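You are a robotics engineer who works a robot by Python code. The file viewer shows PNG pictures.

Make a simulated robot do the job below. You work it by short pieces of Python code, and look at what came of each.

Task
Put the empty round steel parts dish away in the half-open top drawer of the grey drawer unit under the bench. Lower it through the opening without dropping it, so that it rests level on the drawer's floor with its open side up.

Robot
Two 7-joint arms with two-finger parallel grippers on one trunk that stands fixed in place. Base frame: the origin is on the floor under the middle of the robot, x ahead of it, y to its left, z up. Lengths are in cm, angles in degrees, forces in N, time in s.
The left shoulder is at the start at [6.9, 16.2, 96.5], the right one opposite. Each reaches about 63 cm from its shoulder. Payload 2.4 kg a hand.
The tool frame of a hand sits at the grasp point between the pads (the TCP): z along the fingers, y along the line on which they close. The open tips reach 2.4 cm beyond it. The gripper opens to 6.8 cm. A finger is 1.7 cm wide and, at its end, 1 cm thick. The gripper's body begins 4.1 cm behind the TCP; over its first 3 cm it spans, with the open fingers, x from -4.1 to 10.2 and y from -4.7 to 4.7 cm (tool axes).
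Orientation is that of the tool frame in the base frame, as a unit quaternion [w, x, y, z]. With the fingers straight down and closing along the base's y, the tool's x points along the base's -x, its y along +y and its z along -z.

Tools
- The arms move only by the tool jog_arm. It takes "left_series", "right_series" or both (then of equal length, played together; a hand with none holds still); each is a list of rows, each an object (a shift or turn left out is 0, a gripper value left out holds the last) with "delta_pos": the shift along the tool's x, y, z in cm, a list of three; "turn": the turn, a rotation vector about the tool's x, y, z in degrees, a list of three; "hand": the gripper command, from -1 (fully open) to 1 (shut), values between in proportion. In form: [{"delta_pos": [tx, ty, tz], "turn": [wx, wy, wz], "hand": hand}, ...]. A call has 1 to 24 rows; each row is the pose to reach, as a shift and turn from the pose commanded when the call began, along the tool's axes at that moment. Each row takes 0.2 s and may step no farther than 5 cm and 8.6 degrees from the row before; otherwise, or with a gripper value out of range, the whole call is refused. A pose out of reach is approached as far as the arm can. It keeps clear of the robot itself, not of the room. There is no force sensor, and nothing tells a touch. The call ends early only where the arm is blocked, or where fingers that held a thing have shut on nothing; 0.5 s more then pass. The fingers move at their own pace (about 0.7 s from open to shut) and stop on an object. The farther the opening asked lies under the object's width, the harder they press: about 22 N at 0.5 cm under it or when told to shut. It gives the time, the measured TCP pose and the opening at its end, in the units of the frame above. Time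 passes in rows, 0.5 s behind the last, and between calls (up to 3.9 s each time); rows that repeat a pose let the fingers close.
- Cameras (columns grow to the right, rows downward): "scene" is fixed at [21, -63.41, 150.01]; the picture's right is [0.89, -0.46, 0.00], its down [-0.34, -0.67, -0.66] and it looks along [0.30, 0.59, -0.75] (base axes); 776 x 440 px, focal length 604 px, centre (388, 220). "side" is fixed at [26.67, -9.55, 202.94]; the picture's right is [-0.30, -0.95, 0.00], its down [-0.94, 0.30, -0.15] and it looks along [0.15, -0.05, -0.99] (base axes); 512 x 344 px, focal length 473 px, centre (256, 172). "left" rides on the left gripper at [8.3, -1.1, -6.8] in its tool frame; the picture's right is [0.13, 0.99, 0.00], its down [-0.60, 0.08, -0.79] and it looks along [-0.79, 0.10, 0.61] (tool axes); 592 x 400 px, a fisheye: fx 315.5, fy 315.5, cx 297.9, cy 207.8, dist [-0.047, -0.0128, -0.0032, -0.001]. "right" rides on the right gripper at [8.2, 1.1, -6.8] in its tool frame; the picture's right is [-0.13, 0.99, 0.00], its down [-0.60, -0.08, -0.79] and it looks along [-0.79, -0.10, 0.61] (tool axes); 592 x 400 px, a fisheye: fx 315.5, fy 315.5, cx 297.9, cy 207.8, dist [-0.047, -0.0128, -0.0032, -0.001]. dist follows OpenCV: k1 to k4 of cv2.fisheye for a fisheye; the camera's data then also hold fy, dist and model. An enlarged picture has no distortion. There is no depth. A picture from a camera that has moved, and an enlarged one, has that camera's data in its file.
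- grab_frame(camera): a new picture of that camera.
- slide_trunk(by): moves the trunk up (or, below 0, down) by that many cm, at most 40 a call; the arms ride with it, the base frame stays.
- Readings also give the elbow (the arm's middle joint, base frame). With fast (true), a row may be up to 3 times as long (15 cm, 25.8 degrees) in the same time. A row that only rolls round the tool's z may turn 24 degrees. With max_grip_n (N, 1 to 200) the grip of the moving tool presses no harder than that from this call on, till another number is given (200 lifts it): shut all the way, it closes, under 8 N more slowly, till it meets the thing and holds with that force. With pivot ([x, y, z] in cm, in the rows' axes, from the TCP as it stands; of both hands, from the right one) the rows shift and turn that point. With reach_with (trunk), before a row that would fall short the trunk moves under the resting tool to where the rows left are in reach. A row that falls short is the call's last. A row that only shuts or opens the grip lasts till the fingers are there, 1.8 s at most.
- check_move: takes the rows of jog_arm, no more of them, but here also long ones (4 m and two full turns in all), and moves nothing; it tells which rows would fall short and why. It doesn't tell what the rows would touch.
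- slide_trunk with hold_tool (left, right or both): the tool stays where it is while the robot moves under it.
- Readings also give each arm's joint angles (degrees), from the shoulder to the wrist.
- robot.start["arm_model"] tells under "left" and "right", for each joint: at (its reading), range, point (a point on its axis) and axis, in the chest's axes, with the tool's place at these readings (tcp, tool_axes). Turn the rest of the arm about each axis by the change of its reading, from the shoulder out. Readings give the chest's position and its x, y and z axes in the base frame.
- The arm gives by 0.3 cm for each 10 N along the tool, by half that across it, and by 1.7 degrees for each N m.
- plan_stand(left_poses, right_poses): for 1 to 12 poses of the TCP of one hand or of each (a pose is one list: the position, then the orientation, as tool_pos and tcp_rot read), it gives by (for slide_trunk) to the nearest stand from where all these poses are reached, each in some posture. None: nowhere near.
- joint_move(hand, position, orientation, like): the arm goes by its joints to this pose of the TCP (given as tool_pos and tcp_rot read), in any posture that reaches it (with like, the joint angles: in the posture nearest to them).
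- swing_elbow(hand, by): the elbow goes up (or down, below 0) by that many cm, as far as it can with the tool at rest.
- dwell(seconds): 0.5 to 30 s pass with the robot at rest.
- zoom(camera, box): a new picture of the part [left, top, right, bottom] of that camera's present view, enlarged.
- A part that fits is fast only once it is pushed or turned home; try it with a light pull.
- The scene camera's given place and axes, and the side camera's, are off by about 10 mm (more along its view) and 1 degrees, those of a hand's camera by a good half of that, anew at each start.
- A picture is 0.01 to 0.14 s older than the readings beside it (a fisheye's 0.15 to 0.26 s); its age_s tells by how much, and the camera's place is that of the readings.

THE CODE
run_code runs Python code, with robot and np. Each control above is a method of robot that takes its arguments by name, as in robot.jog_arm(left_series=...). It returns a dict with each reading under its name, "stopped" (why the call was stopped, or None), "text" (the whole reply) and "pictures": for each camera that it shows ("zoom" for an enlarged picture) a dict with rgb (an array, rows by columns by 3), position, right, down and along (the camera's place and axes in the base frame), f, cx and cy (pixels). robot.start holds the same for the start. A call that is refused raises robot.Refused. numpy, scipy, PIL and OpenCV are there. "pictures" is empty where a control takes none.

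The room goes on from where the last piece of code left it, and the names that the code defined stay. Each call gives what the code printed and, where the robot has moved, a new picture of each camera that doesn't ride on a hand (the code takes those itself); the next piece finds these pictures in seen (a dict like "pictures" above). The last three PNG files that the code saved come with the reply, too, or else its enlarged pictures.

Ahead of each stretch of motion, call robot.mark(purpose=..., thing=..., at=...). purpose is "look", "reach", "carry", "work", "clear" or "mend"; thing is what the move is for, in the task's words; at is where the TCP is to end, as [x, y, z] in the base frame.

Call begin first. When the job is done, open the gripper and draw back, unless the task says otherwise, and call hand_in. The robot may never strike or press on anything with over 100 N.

Request:
begin()

```text
The code runs in /workdir/runs/start0.
t: 0.0
left_tool_pos: [32.44, 4.87, 111.0]
left_tcp_rot: [-0.001, -0.001, 1.0, 0.0]
left_width: 6.82
left_joint angles: [159.7, 12.1, -103.2, 63.3, 141.9, -115.2, 56.3]
left_elbow: [20.02, 18.74, 116.42]
right_tool_pos: [25.54, -20.19, 103.04]
right_tcp_rot: [-0.001, -0.001, 1.0, -0.001]
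right_width: 6.8
right_joint angles: [163.6, 62.7, -103.1, 113.1, 134.9, -116.1, 58.1]
right_elbow: [13.72, -36.29, 108.01]
trunk travel left (down, up): [-18.2, 66.8]
chest position: [5.28, 0.83, 96.93]
chest axes: [[0.9792, -0.002, -0.2029], [0.0002, 1.0, -0.009], [0.2029, 0.0088, 0.9792]]
at 0 s; pictures: scene, side
```

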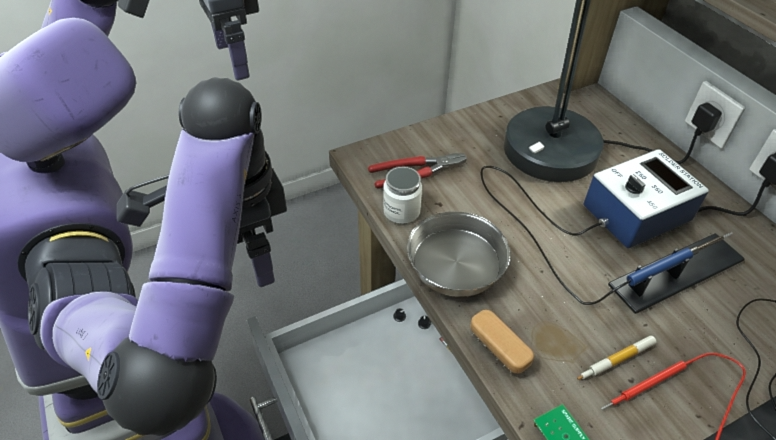

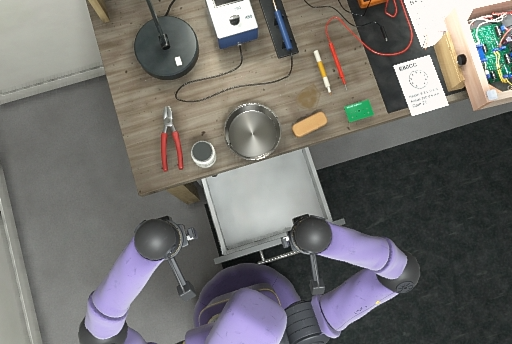

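```python
from PIL import Image
print(robot.start.keys())
for k,v in robot.start['pictures'].items():
    print(k,{a:b for a,b in v.items() if a!='rgb'})
print(robot.start['arm_model'])
z1=robot.zoom(camera='scene',box=[380,180,540,320])
z2=robot.zoom(camera='side',box=[180,90,360,280])
z3=robot.zoom(camera='scene',box=[220,250,540,440])
for i,z in enumerate([z1,z2,z3]):
    p=z['pictures']['zoom'];print({a:b for a,b in p.items() if a!='rgb'},p['rgb'].shape)
    Image.fromarray(p['rgb']).save(f'z{i}.png')
```

```text
dict_keys(['stopped', 'text', 't', 'left_tool_pos', 'left_tcp_rot', 'left_width', 'left_joint angles', 'left_elbow', 'right_tool_pos', 'right_tcp_rot', 'right_width', 'right_joint angles', 'right_elbow', 'trunk travel left (down, up)', 'chest position', 'chest axes', 'pictures', 'arm_model'])
scene {'position': array([ 21.  , -63.41, 150.01]), 'right': array([ 0.8903, -0.4554,  0.    ]), 'down': array([-0.3403, -0.6652, -0.6646]), 'along': array([ 0.3027,  0.5917, -0.7472]), 'f': 604.4, 'cx': 388.0, 'cy': 220.0, 'age_s': 0.043}
right {'position': array([ 17.28, -19.03, 109.84]), 'right': array([ 0.1293,  0.9916, -0.0013]), 'down': array([ 0.6046, -0.0777,  0.7927]), 'along': array([ 0.7859, -0.1033, -0.6096]), 'f': 315.5, 'cx': 297.9, 'cy': 207.8, 'fy': 315.5, 'dist': array([-0.047 , -0.0128, -0.0032, -0.001 ]), 'model': 'fisheye', 'age_s': 0.194}
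left {'position': array([ 24.15,   3.66, 117.78]), 'right': array([-0.1279,  0.9917, -0.001 ]), 'down': array([0.6036, 0.0787, 0.7934]), 'along': array([ 0.7869,  0.101 , -0.6087]), 'f': 315.5, 'cx': 297.9, 'cy': 207.8, 'fy': 315.5, 'dist': array([-0.047 , -0.0128, -0.0032, -0.001 ]), 'model': 'fisheye', 'age_s': 0.217}
side {'position': array([ 26.67,  -9.55, 202.94]), 'right': array([-0.3008, -0.9537,  0.    ]), 'down': array([-0.9426,  0.2973, -0.1522]), 'along': array([ 0.1451, -0.0458, -0.9884]), 'f': 472.6, 'cx': 256.0, 'cy': 172.0, 'age_s': 0.054}
{'left': {'at': [159.68, 12.12, -103.21, 63.33, 141.95, -115.16, 56.29], 'range': [[-66.0, 170.0], [-23.0, 147.0], [-147.0, 147.0], [2.0, 144.0], [-164.0, 164.0], [-115.0, 115.0], [-172.0, 172.0]], 'point': [[1.69, 9.24, -0.04], [1.68, 15.35, 0.01], [4.09, 16.81, 6.61], [10.47, 17.7, 22.29], [13.8, 13.93, 27.9], [19.91, 2.52, 35.5], [21.04, 2.61, 30.12]], 'axis': [[0.0018, -1.0, -0.0088], [-0.9389, -0.0048, 0.3443], [-0.3362, -0.2025, -0.9198], [0.8971, 0.2284, -0.3782], [-0.4071, 0.76, -0.5066], [-0.8123, -0.5549, -0.1798], [-0.205, -0.0169, 0.9786]], 'slides': [False, False, False, False, False, False, False], 'tcp': [23.32, 2.8, 19.26], 'tool_axes': [[-0.9787, 0.0, -0.2051], [-0.0035, 0.9999, 0.0165], [0.205, 0.0169, -0.9786]]}, 'right': {'at': [163.61, 62.69, -103.15, 113.05, 134.94, -116.1, 58.1], 'range': [[-66.0, 170.0], [-23.0, 147.0], [-147.0, 147.0], [2.0, 144.0], [-164.0, 164.0], [-115.0, 115.0], [-172.0, 172.0]], 'point': [[1.73, -10.98, -0.22], [1.74, -17.09, -0.27], [2.67, -23.49, 2.83], [6.04, -37.28, 12.1], [9.45, -33.64, 17.75], [15.03, -22.31, 25.86], [16.16, -22.22, 20.48]], 'axis': [[0.0018, -1.0, -0.0088], [0.9603, 0.0042, -0.279], [0.1296, -0.8922, 0.4327], [-0.8789, 0.0986, 0.4667], [0.3716, 0.755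, 0.5403], [0.8325, -0.5285, 0.1659], [0.2054, 0.0163, -0.9785]], 'slides': [False, False, False, False, False, False, False], 'tcp': [18.44, -22.03, 9.62], 'tool_axes': [[-0.9787, 0.0003, -0.2054], [-0.0031, 0.9999, 0.016], [0.2054, 0.0163, -0.9785]]}}
{'position': array([ 21.  , -63.41, 150.01]), 'right': array([ 0.8903, -0.4554,  0.    ]), 'down': array([-0.3403, -0.6652, -0.6646]), 'along': array([ 0.3027,  0.5917, -0.7472]), 'f': 1899.7, 'cx': 161.7, 'cy': 125.7, 'age_s': 0.043} (440, 776, 3)
{'position': array([ 26.67,  -9.55, 202.94]), 'right': array([-0.3008, -0.9537,  0.    ]), 'down': array([-0.9426,  0.2973, -0.1522]), 'along': array([ 0.1451, -0.0458, -0.9884]), 'f': 855.6, 'cx': 230.7, 'cy': 148.5, 'age_s': 0.054} (344, 512, 3)
{'position': array([ 21.  , -63.41, 150.01]), 'right': array([ 0.8903, -0.4554,  0.    ]), 'down': array([-0.3403, -0.6652, -0.6646]), 'along': array([ 0.3027,  0.5917, -0.7472]), 'f': 1399.8, 'cx': 406.5, 'cy': -69.5, 'age_s': 0.043} (440, 776, 3)
at 0 s; pictures: z0.png, z1.png, z2.png
```

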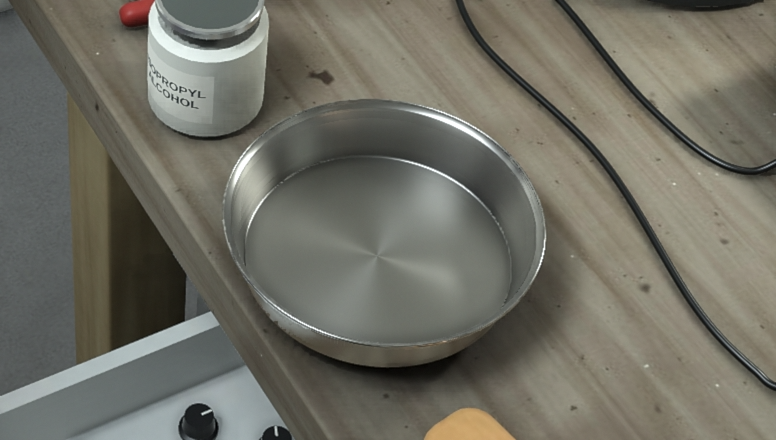

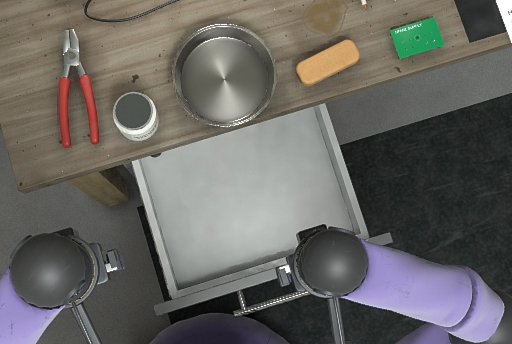

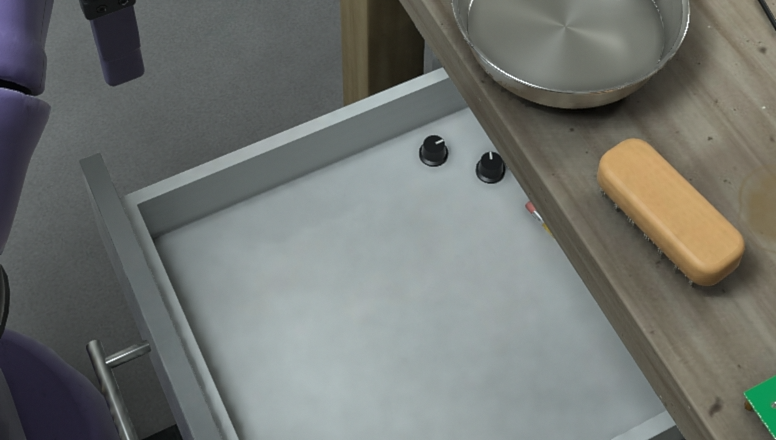

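```python
S=robot.start['pictures']
Image.fromarray(S['left']['rgb']).resize((1184,800),Image.LANCZOS).save('l.png')
Image.fromarray(S['right']['rgb']).resize((1184,800),Image.LANCZOS).save('r.png')
z4=robot.zoom(camera='side',box=[210,100,300,160])
p=z4['pictures']['zoom'];print({a:b for a,b in p.items() if a!='rgb'},p['rgb'].shape)
Image.fromarray(p['rgb']).resize((1024,688),Image.LANCZOS).save('z4.png')
```

```text
{'position': array([ 26.67,  -9.55, 202.94]), 'right': array([-0.3008, -0.9537,  0.    ]), 'down': array([-0.9426,  0.2973, -0.1522]), 'along': array([ 0.1451, -0.0458, -0.9884]), 'f': 2688.4, 'cx': 261.7, 'cy': 410.9, 'age_s': 0.054} (344, 512, 3)
at 0 s; pictures: l.png, r.png, z4.png
```

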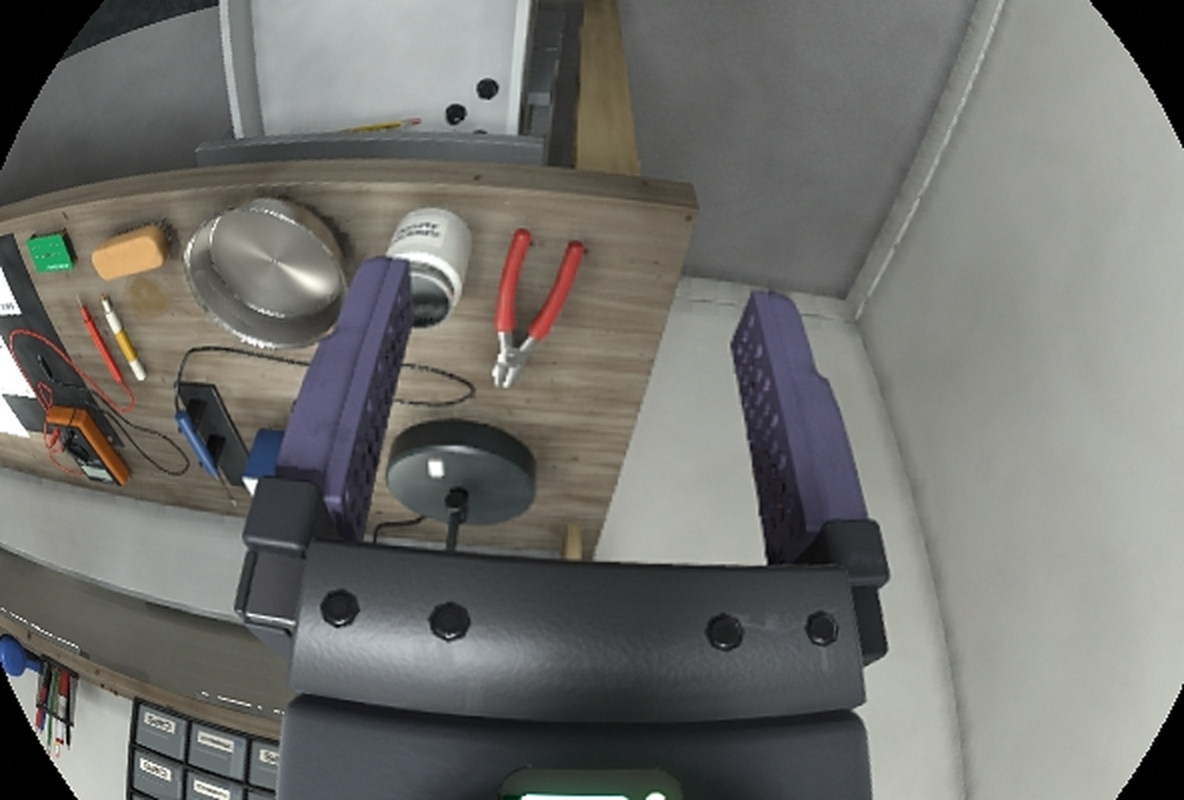

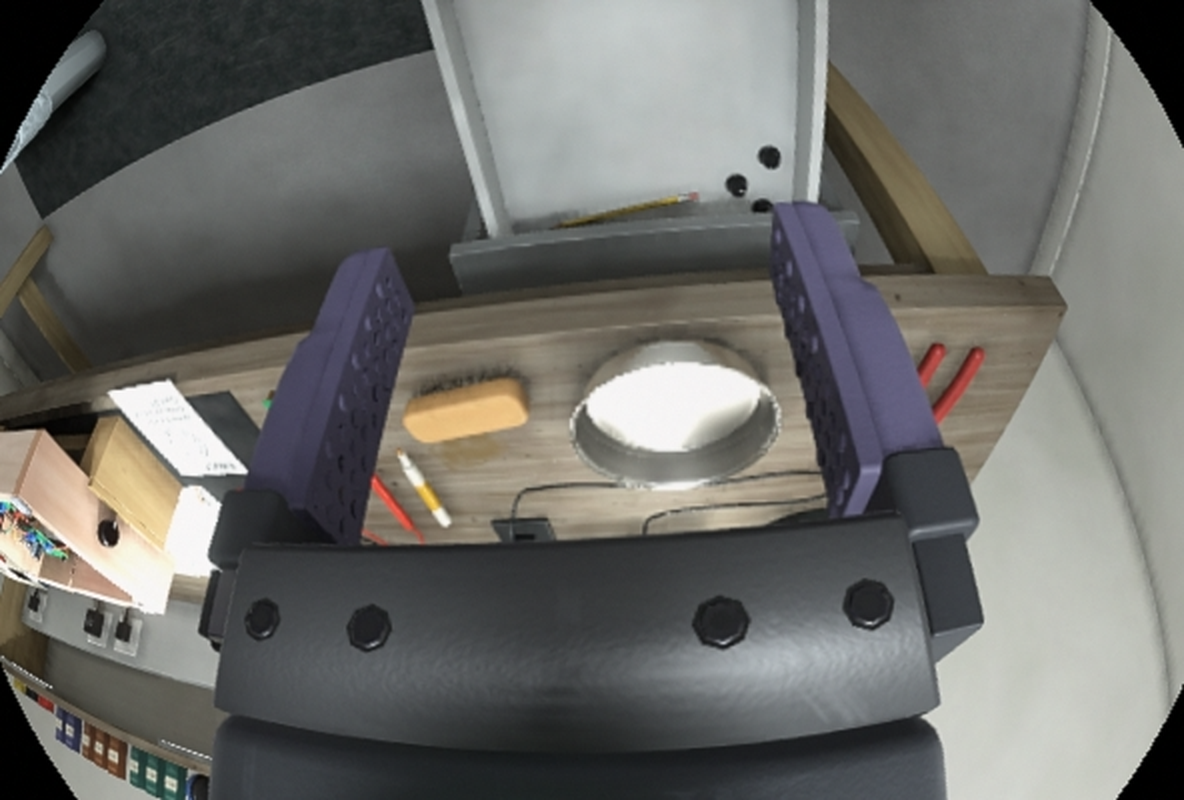

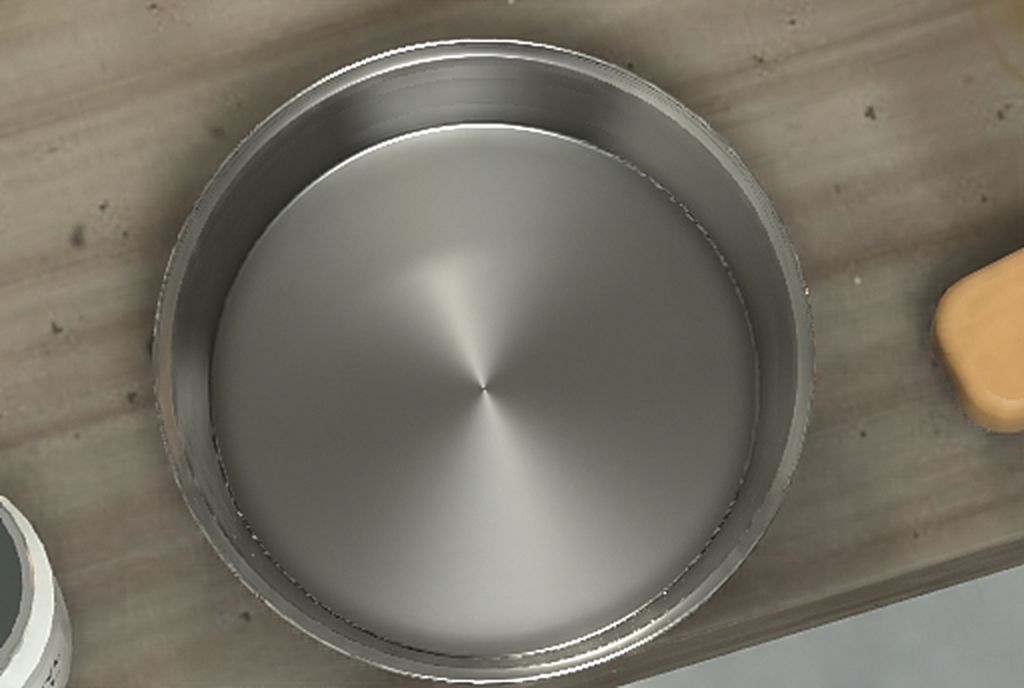

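```python
import cv2
from scipy.spatial.transform import Rotation as Rot
def Z(cam,box,name,scale=2):
    p=robot.zoom(camera=cam,box=box)['pictures']['zoom']
    im=Image.fromarray(p['rgb']); im.resize((im.width*scale,im.height*scale),Image.LANCZOS).save(name+'.png')
    print(name,{a:b for a,b in p.items() if a!='rgb'},p['rgb'].shape)
    p['cam']=cam;p['scale']=scale
    return p
pl=Z('left',[70,0,360,200],'pl')
pr=Z('right',[190,50,460,250],'pr')
ps=Z('side',[180,135,360,275],'ps')
```

```text
pl {'position': array([ 24.15,   3.66, 117.78]), 'right': array([-0.1279,  0.9917, -0.001 ]), 'down': array([0.6036, 0.0787, 0.7934]), 'along': array([ 0.7869,  0.101 , -0.6087]), 'f': 381.8, 'cx': 498.5, 'cy': 527.9, 'age_s': 0.217} (592, 592, 3)
pr {'position': array([ 17.28, -19.03, 109.84]), 'right': array([ 0.1293,  0.9916, -0.0013]), 'down': array([ 0.6046, -0.0777,  0.7927]), 'along': array([ 0.7859, -0.1033, -0.6096]), 'f': 561.2, 'cx': 225.2, 'cy': 432.0, 'age_s': 0.194} (592, 592, 3)
ps {'position': array([ 26.67,  -9.55, 202.94]), 'right': array([-0.3008, -0.9537,  0.    ]), 'down': array([-0.9426,  0.2973, -0.1522]), 'along': array([ 0.1451, -0.0458, -0.9884]), 'f': 1161.2, 'cx': 221.6, 'cy': 90.9, 'age_s': 0.054} (344, 512, 3)
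at 0 s; pictures: pl.png, pr.png, ps.png
```

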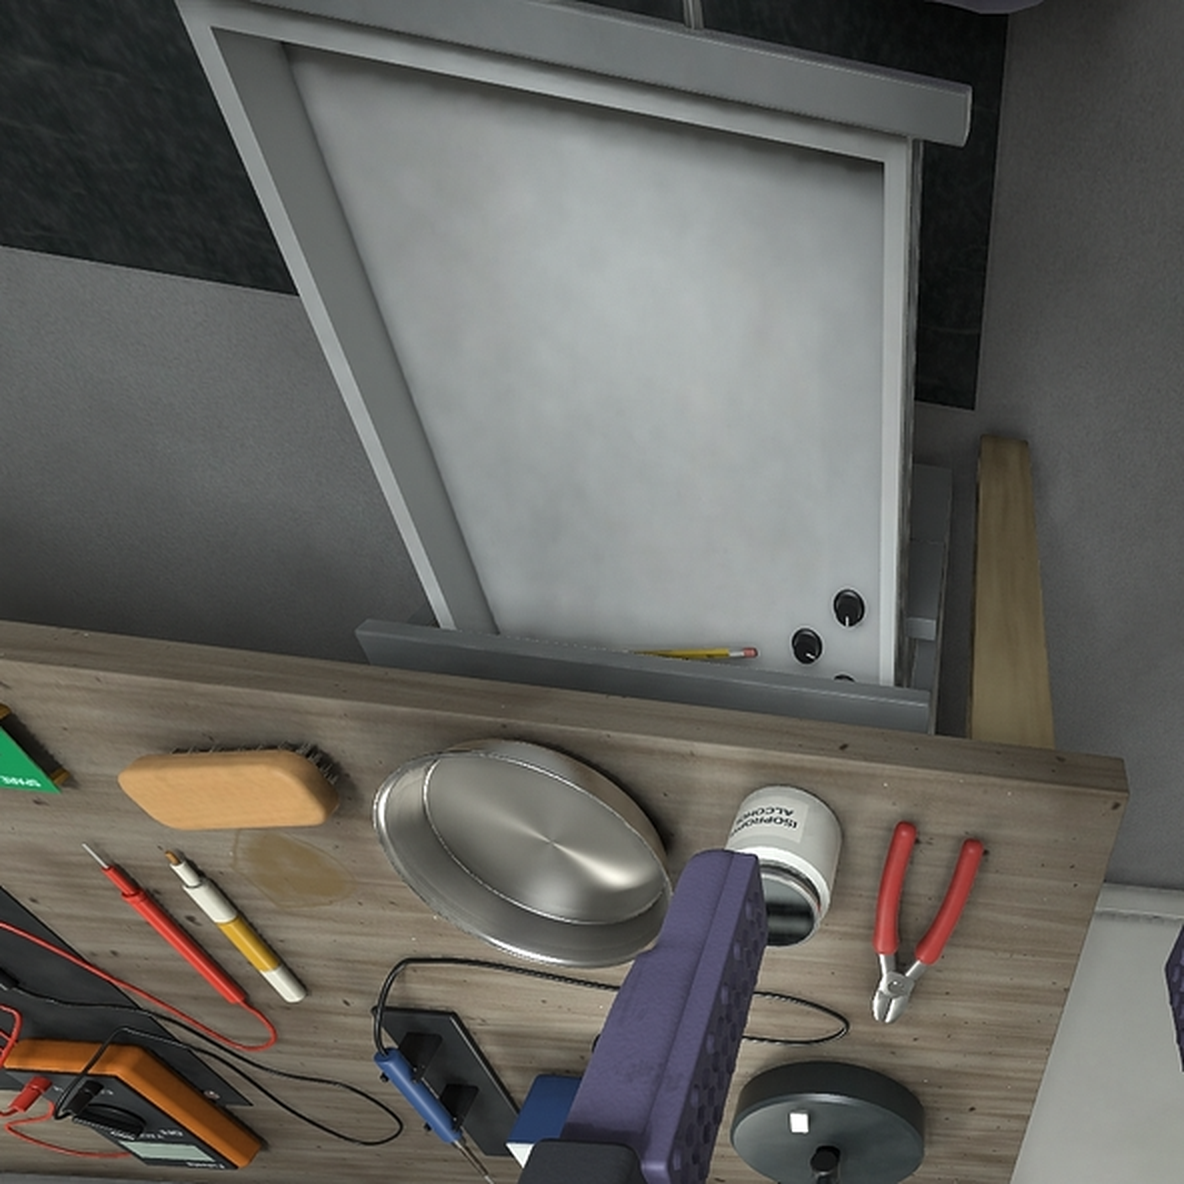

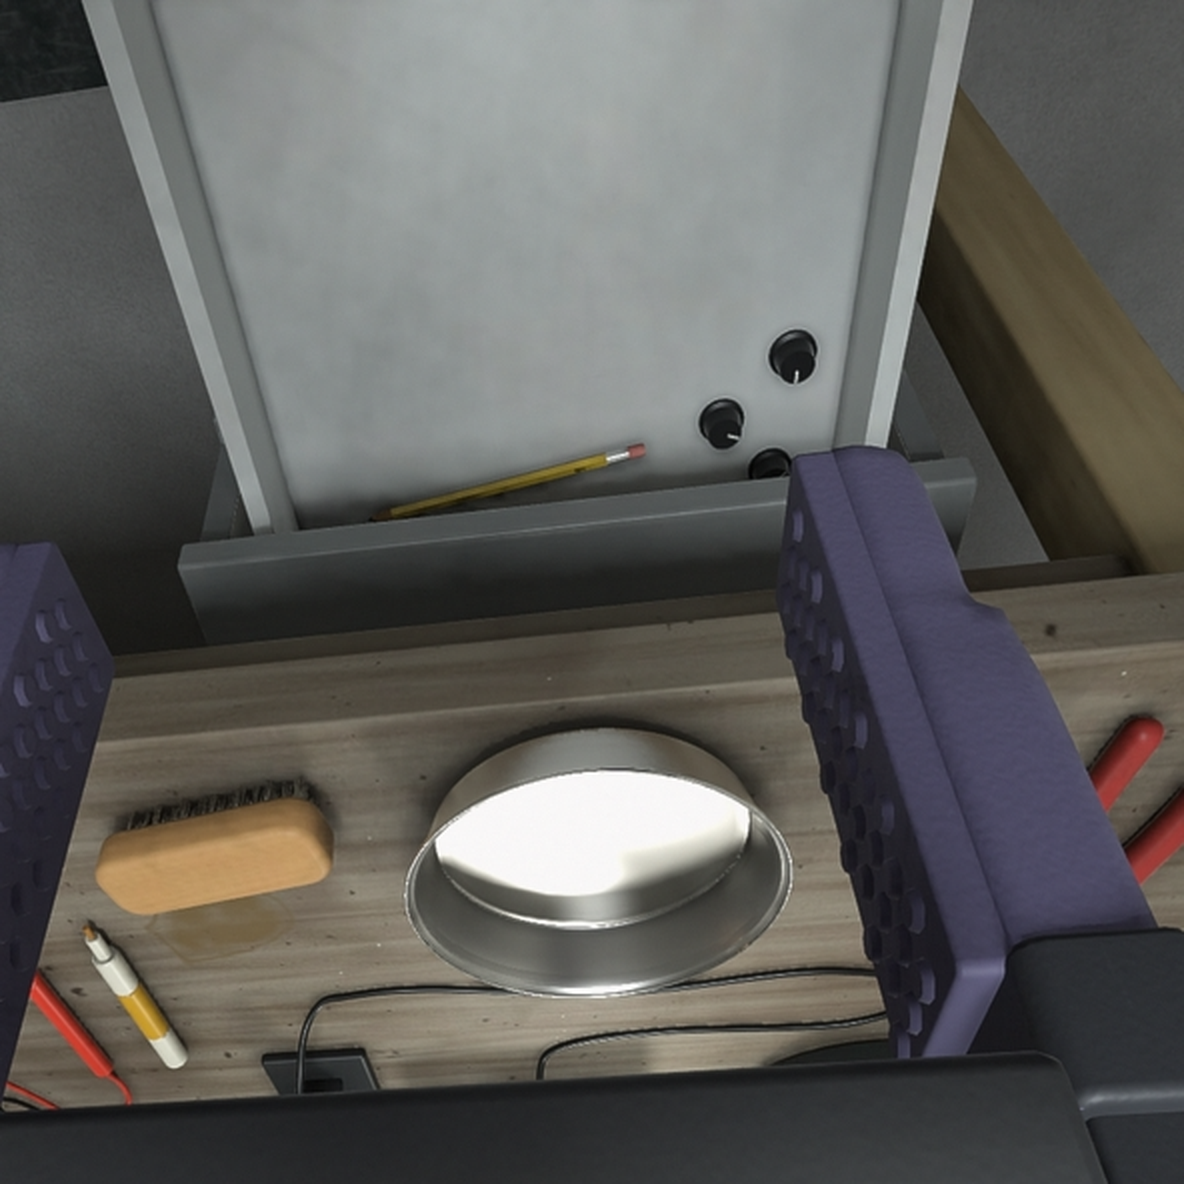

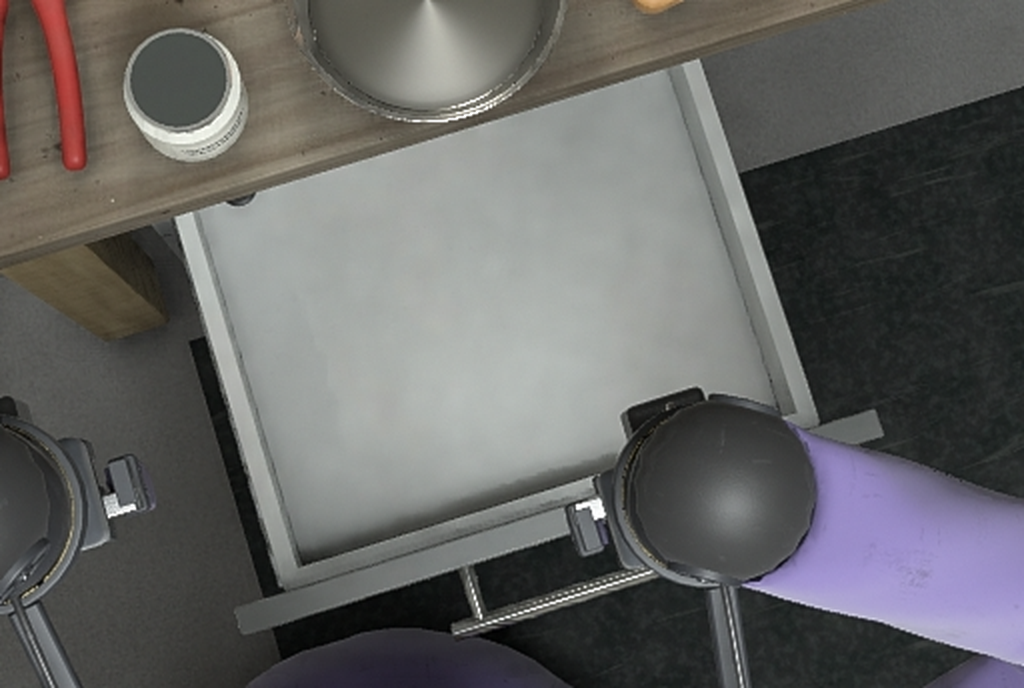

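```python
from scipy.optimize import least_squares
def tag(z,cam,s=1):
    p=z['pictures']['zoom'];p['cam']=cam;p['scale']=s;return p
p0=tag(z1,'scene');p1=tag(z2,'side');p2=tag(z3,'scene');p4=tag(z4,'side',2)
sc=dict(S['scene'],cam='scene',scale=1);sd=dict(S['side'],cam='side',scale=1)
CORR={}
def pose(p,corr=None):
    corr=CORR if corr is None else corr
    R=np.array([p['right'],p['down'],p['along']]).T;o=np.array(p['position'],float)
    c=corr.get(p['cam'])
    if c is not None:
        o=o+R@c[:3];R=R@Rot.from_rotvec(c[3:],degrees=True).as_matrix()
    return o,R
def ray(p,uv,corr=None):
    o,R=pose(p,corr);s=p['scale']
    d=R@np.array([((uv[0]+.5)/s-p['cx'])/p['f'],((uv[1]+.5)/s-p['cy'])/p['f'],1]);return o,d/np.linalg.norm(d)
def proj(p,X,corr=None):
    o,R=pose(p,corr);c=(np.asarray(X)-o)@R;s=p['scale']
    return np.stack([(c[...,0]/c[...,2]*p['f']+p['cx'])*s-.5,(c[...,1]/c[...,2]*p['f']+p['cy'])*s-.5],-1)
def tri(obs,corr=None):
    A=np.zeros((3,3));b=np.zeros(3);rs=[ray(p,uv,corr) for p,uv in obs]
    for o,d in rs:
        M=np.eye(3)-np.outer(d,d);A+=M;b+=M@o
    X=np.linalg.solve(A,b)
    return X,[round(float(np.linalg.norm(np.cross(X-o,d))),2) for o,d in rs]
def onz(p,uv,z):
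    o,d=ray(p,uv);return o+d*(z-o[2])/d[2]
F={
'dishc':[(p0,(378,255)),(p4,(484,389)),(pl,(552,843))],
'knob1':[(p2,(434,146)),(pl,(849,613)),(pr,(796,367))],
'knob2':[(p2,(491,162)),(pl,(806,652)),(pr,(723,434))],
'eraser':[(p2,(528,204)),(pl,(757,652)),(pr,(646,449))],
'benchcorner':[(sc,(330,151)),(p1,(20,193)),(pl,(1128,792))],
'drFLin_top':[(p2,(137,204)),(ps,(298,567)),(pl,(885,162))],
'drFRin_top':[(ps,(797,414)),(pl,(214,27))],
'panelL_in':[(p2,(101,153)),(ps,(234,607)),(pl,(966,146))],
'panelL_out':[(p2,(80,160)),(ps,(243,634)),(pl,(971,91))],
'pentip':[(sc,(578,378)),(pl,(167,851)),(pr,(87,923)),(sd,(329,94))],
'spot':[(p0,(97,107)),(pl,(845,747)),(pr,(1050,630))],
'lampbtn':[(sc,(537,146)),(sd,(178,61)),(pl,(799,1122))],
}
np.set_printoptions(precision=2,suppress=True)
for k,o in F.items(): print(k,*tri(o))
```

```text
dishc [ 55.2  -18.55  79.57] [0.8, 1.1, 0.84]
knob1 [53.76 -4.75 47.55] [0.76, 0.87, 1.11]
knob2 [57.32 -8.61 47.85] [0.76, 0.9, 1.0]
eraser [ 58.4  -13.12  46.84] [0.73, 0.9, 1.02]
benchcorner [49.2  15.49 76.27] [0.65, 1.35, 1.06]
drFLin_top [28.17 -1.31 51.39] [0.36, 1.25, 0.94]
drFRin_top [ 27.63 -32.85  57.92] [0.28, 0.28]
panelL_in [26.98  3.22 53.28] [0.32, 1.2, 0.93]
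panelL_out [25.19  3.24 53.41] [0.35, 1.11, 0.85]
pentip [ 59.05 -41.81  79.53] [0.65, 0.71, 0.25, 1.12]
spot [48.57 -1.47 76.75] [0.98, 0.75, 1.3]
lampbtn [79.15 -5.41 82.64] [1.15, 1.05, 1.06]
at 0 s; pictures: none, as the robot has not moved
```

```python
pa=Z('scene',[150,0,350,120],'pa')
pb=Z('scene',[200,220,460,370],'pb')
pc=Z('side',[120,90,260,215],'pc',3)
```

```text
pa {'position': array([ 21.  , -63.41, 150.01]), 'right': array([ 0.89, -0.46,  0.  ]), 'down': array([-0.34, -0.67, -0.66]), 'along': array([ 0.3 ,  0.59, -0.75]), 'f': 2216.3, 'cx': 894.0, 'cy': 806.7, 'age_s': 0.043} (440, 776, 3)
pb {'position': array([ 21.  , -63.41, 150.01]), 'right': array([ 0.89, -0.46,  0.  ]), 'down': array([-0.34, -0.67, -0.66]), 'along': array([ 0.3 ,  0.59, -0.75]), 'f': 1773.0, 'cx': 558.1, 'cy': 0.0, 'age_s': 0.043} (440, 776, 3)
pc {'position': array([ 26.67,  -9.55, 202.94]), 'right': array([-0.3 , -0.95,  0.  ]), 'down': array([-0.94,  0.3 , -0.15]), 'along': array([ 0.15, -0.05, -0.99]), 'f': 1300.5, 'cx': 437.6, 'cy': 225.7, 'age_s': 0.054} (344, 512, 3)
at 0 s; pictures: pa.png, pb.png, pc.png
```

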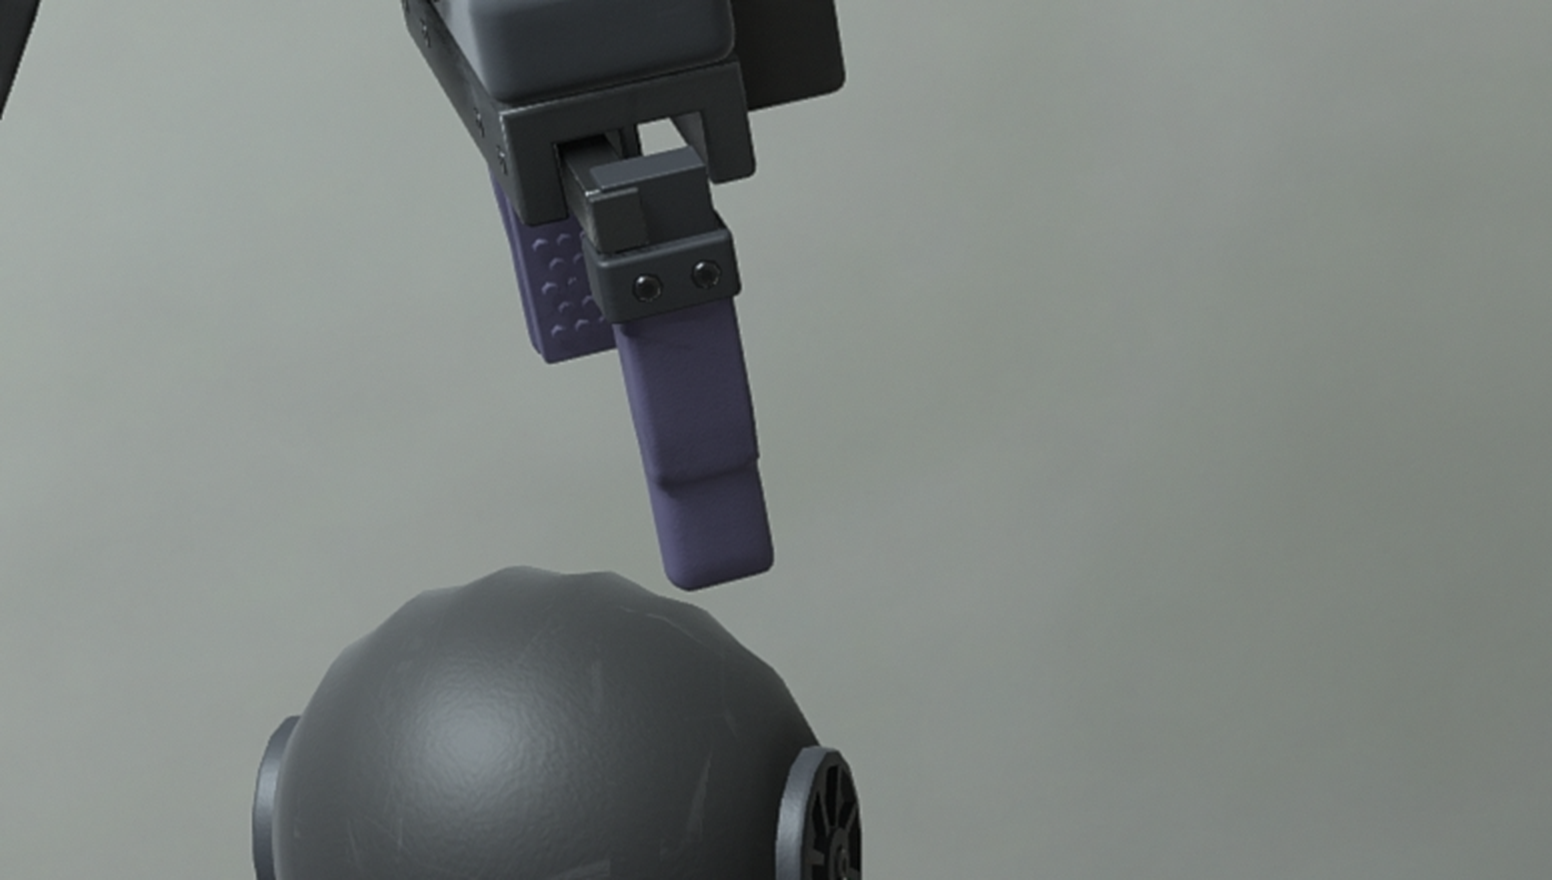

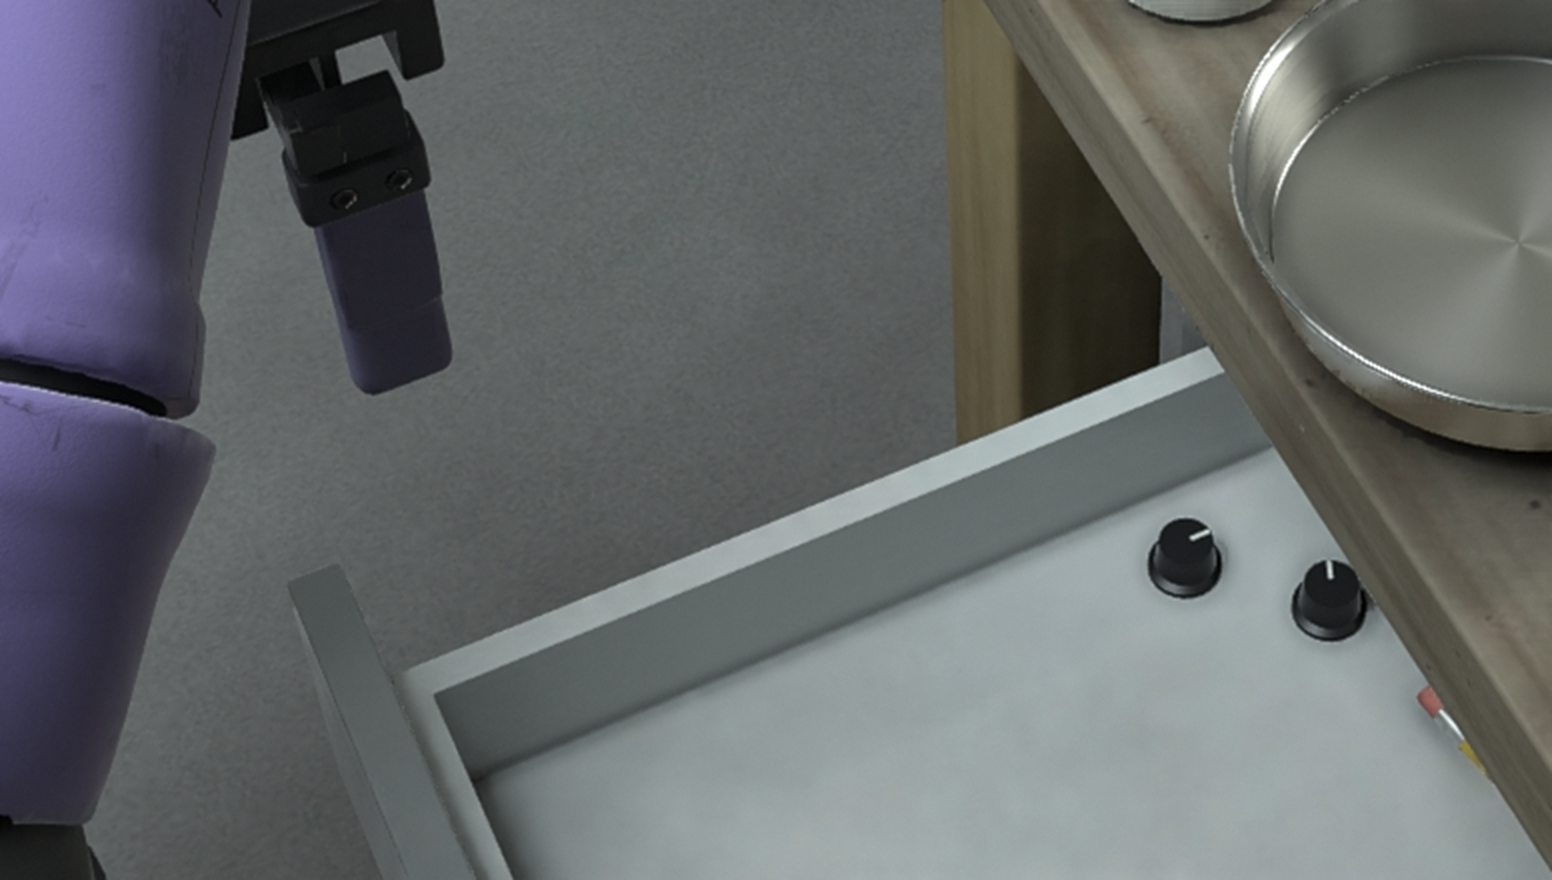

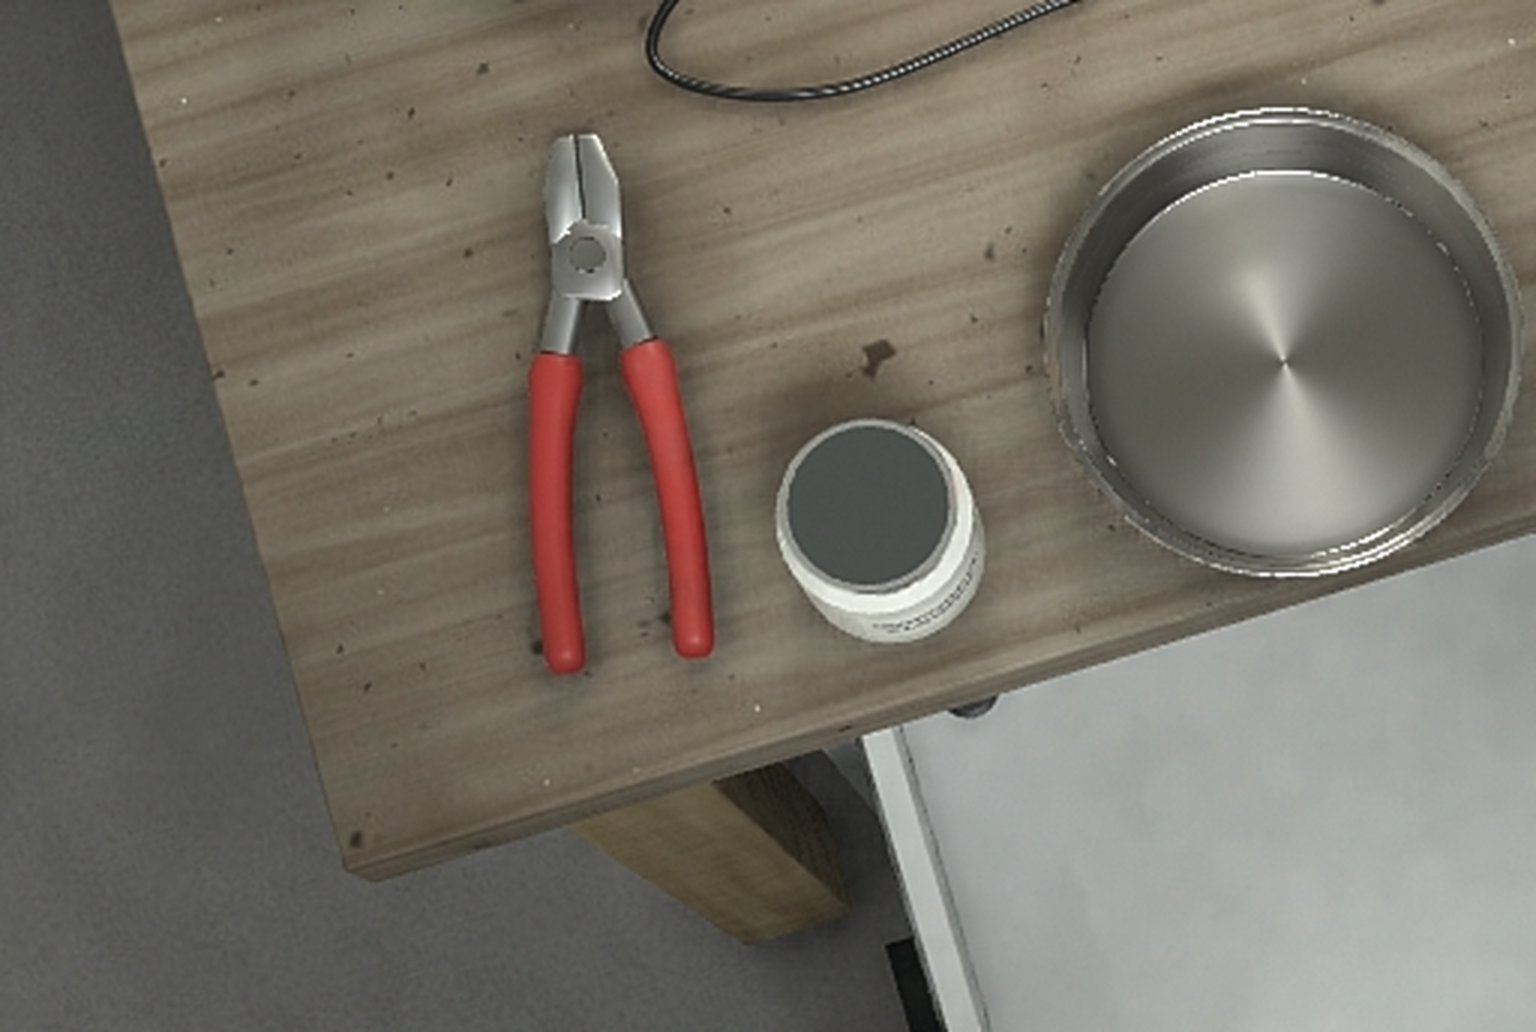

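```python
pd=Z('left',[80,80,200,185],'pd')
pe=Z('right',[275,145,400,255],'pe')
pf=Z('scene',[390,200,530,305],'pf')
```

```text
pd {'position': array([ 24.15,   3.66, 117.78]), 'right': array([-0.13,  0.99, -0.  ]), 'down': array([0.6 , 0.08, 0.79]), 'along': array([ 0.79,  0.1 , -0.61]), 'f': 942.5, 'cx': 896.3, 'cy': 594.2, 'age_s': 0.217} (592, 592, 3)
pe {'position': array([ 17.28, -19.03, 109.84]), 'right': array([ 0.13,  0.99, -0.  ]), 'down': array([ 0.6 , -0.08,  0.79]), 'along': array([ 0.79, -0.1 , -0.61]), 'f': 1421.7, 'cx': 104.6, 'cy': 333.9, 'age_s': 0.194} (592, 592, 3)
pf {'position': array([ 21.  , -63.41, 150.01]), 'right': array([ 0.89, -0.46,  0.  ]), 'down': array([-0.34, -0.67, -0.66]), 'along': array([ 0.3 ,  0.59, -0.75]), 'f': 2532.9, 'cx': 86.3, 'cy': 83.8, 'age_s': 0.043} (440, 776, 3)
at 0 s; pictures: pd.png, pe.png, pf.png
```

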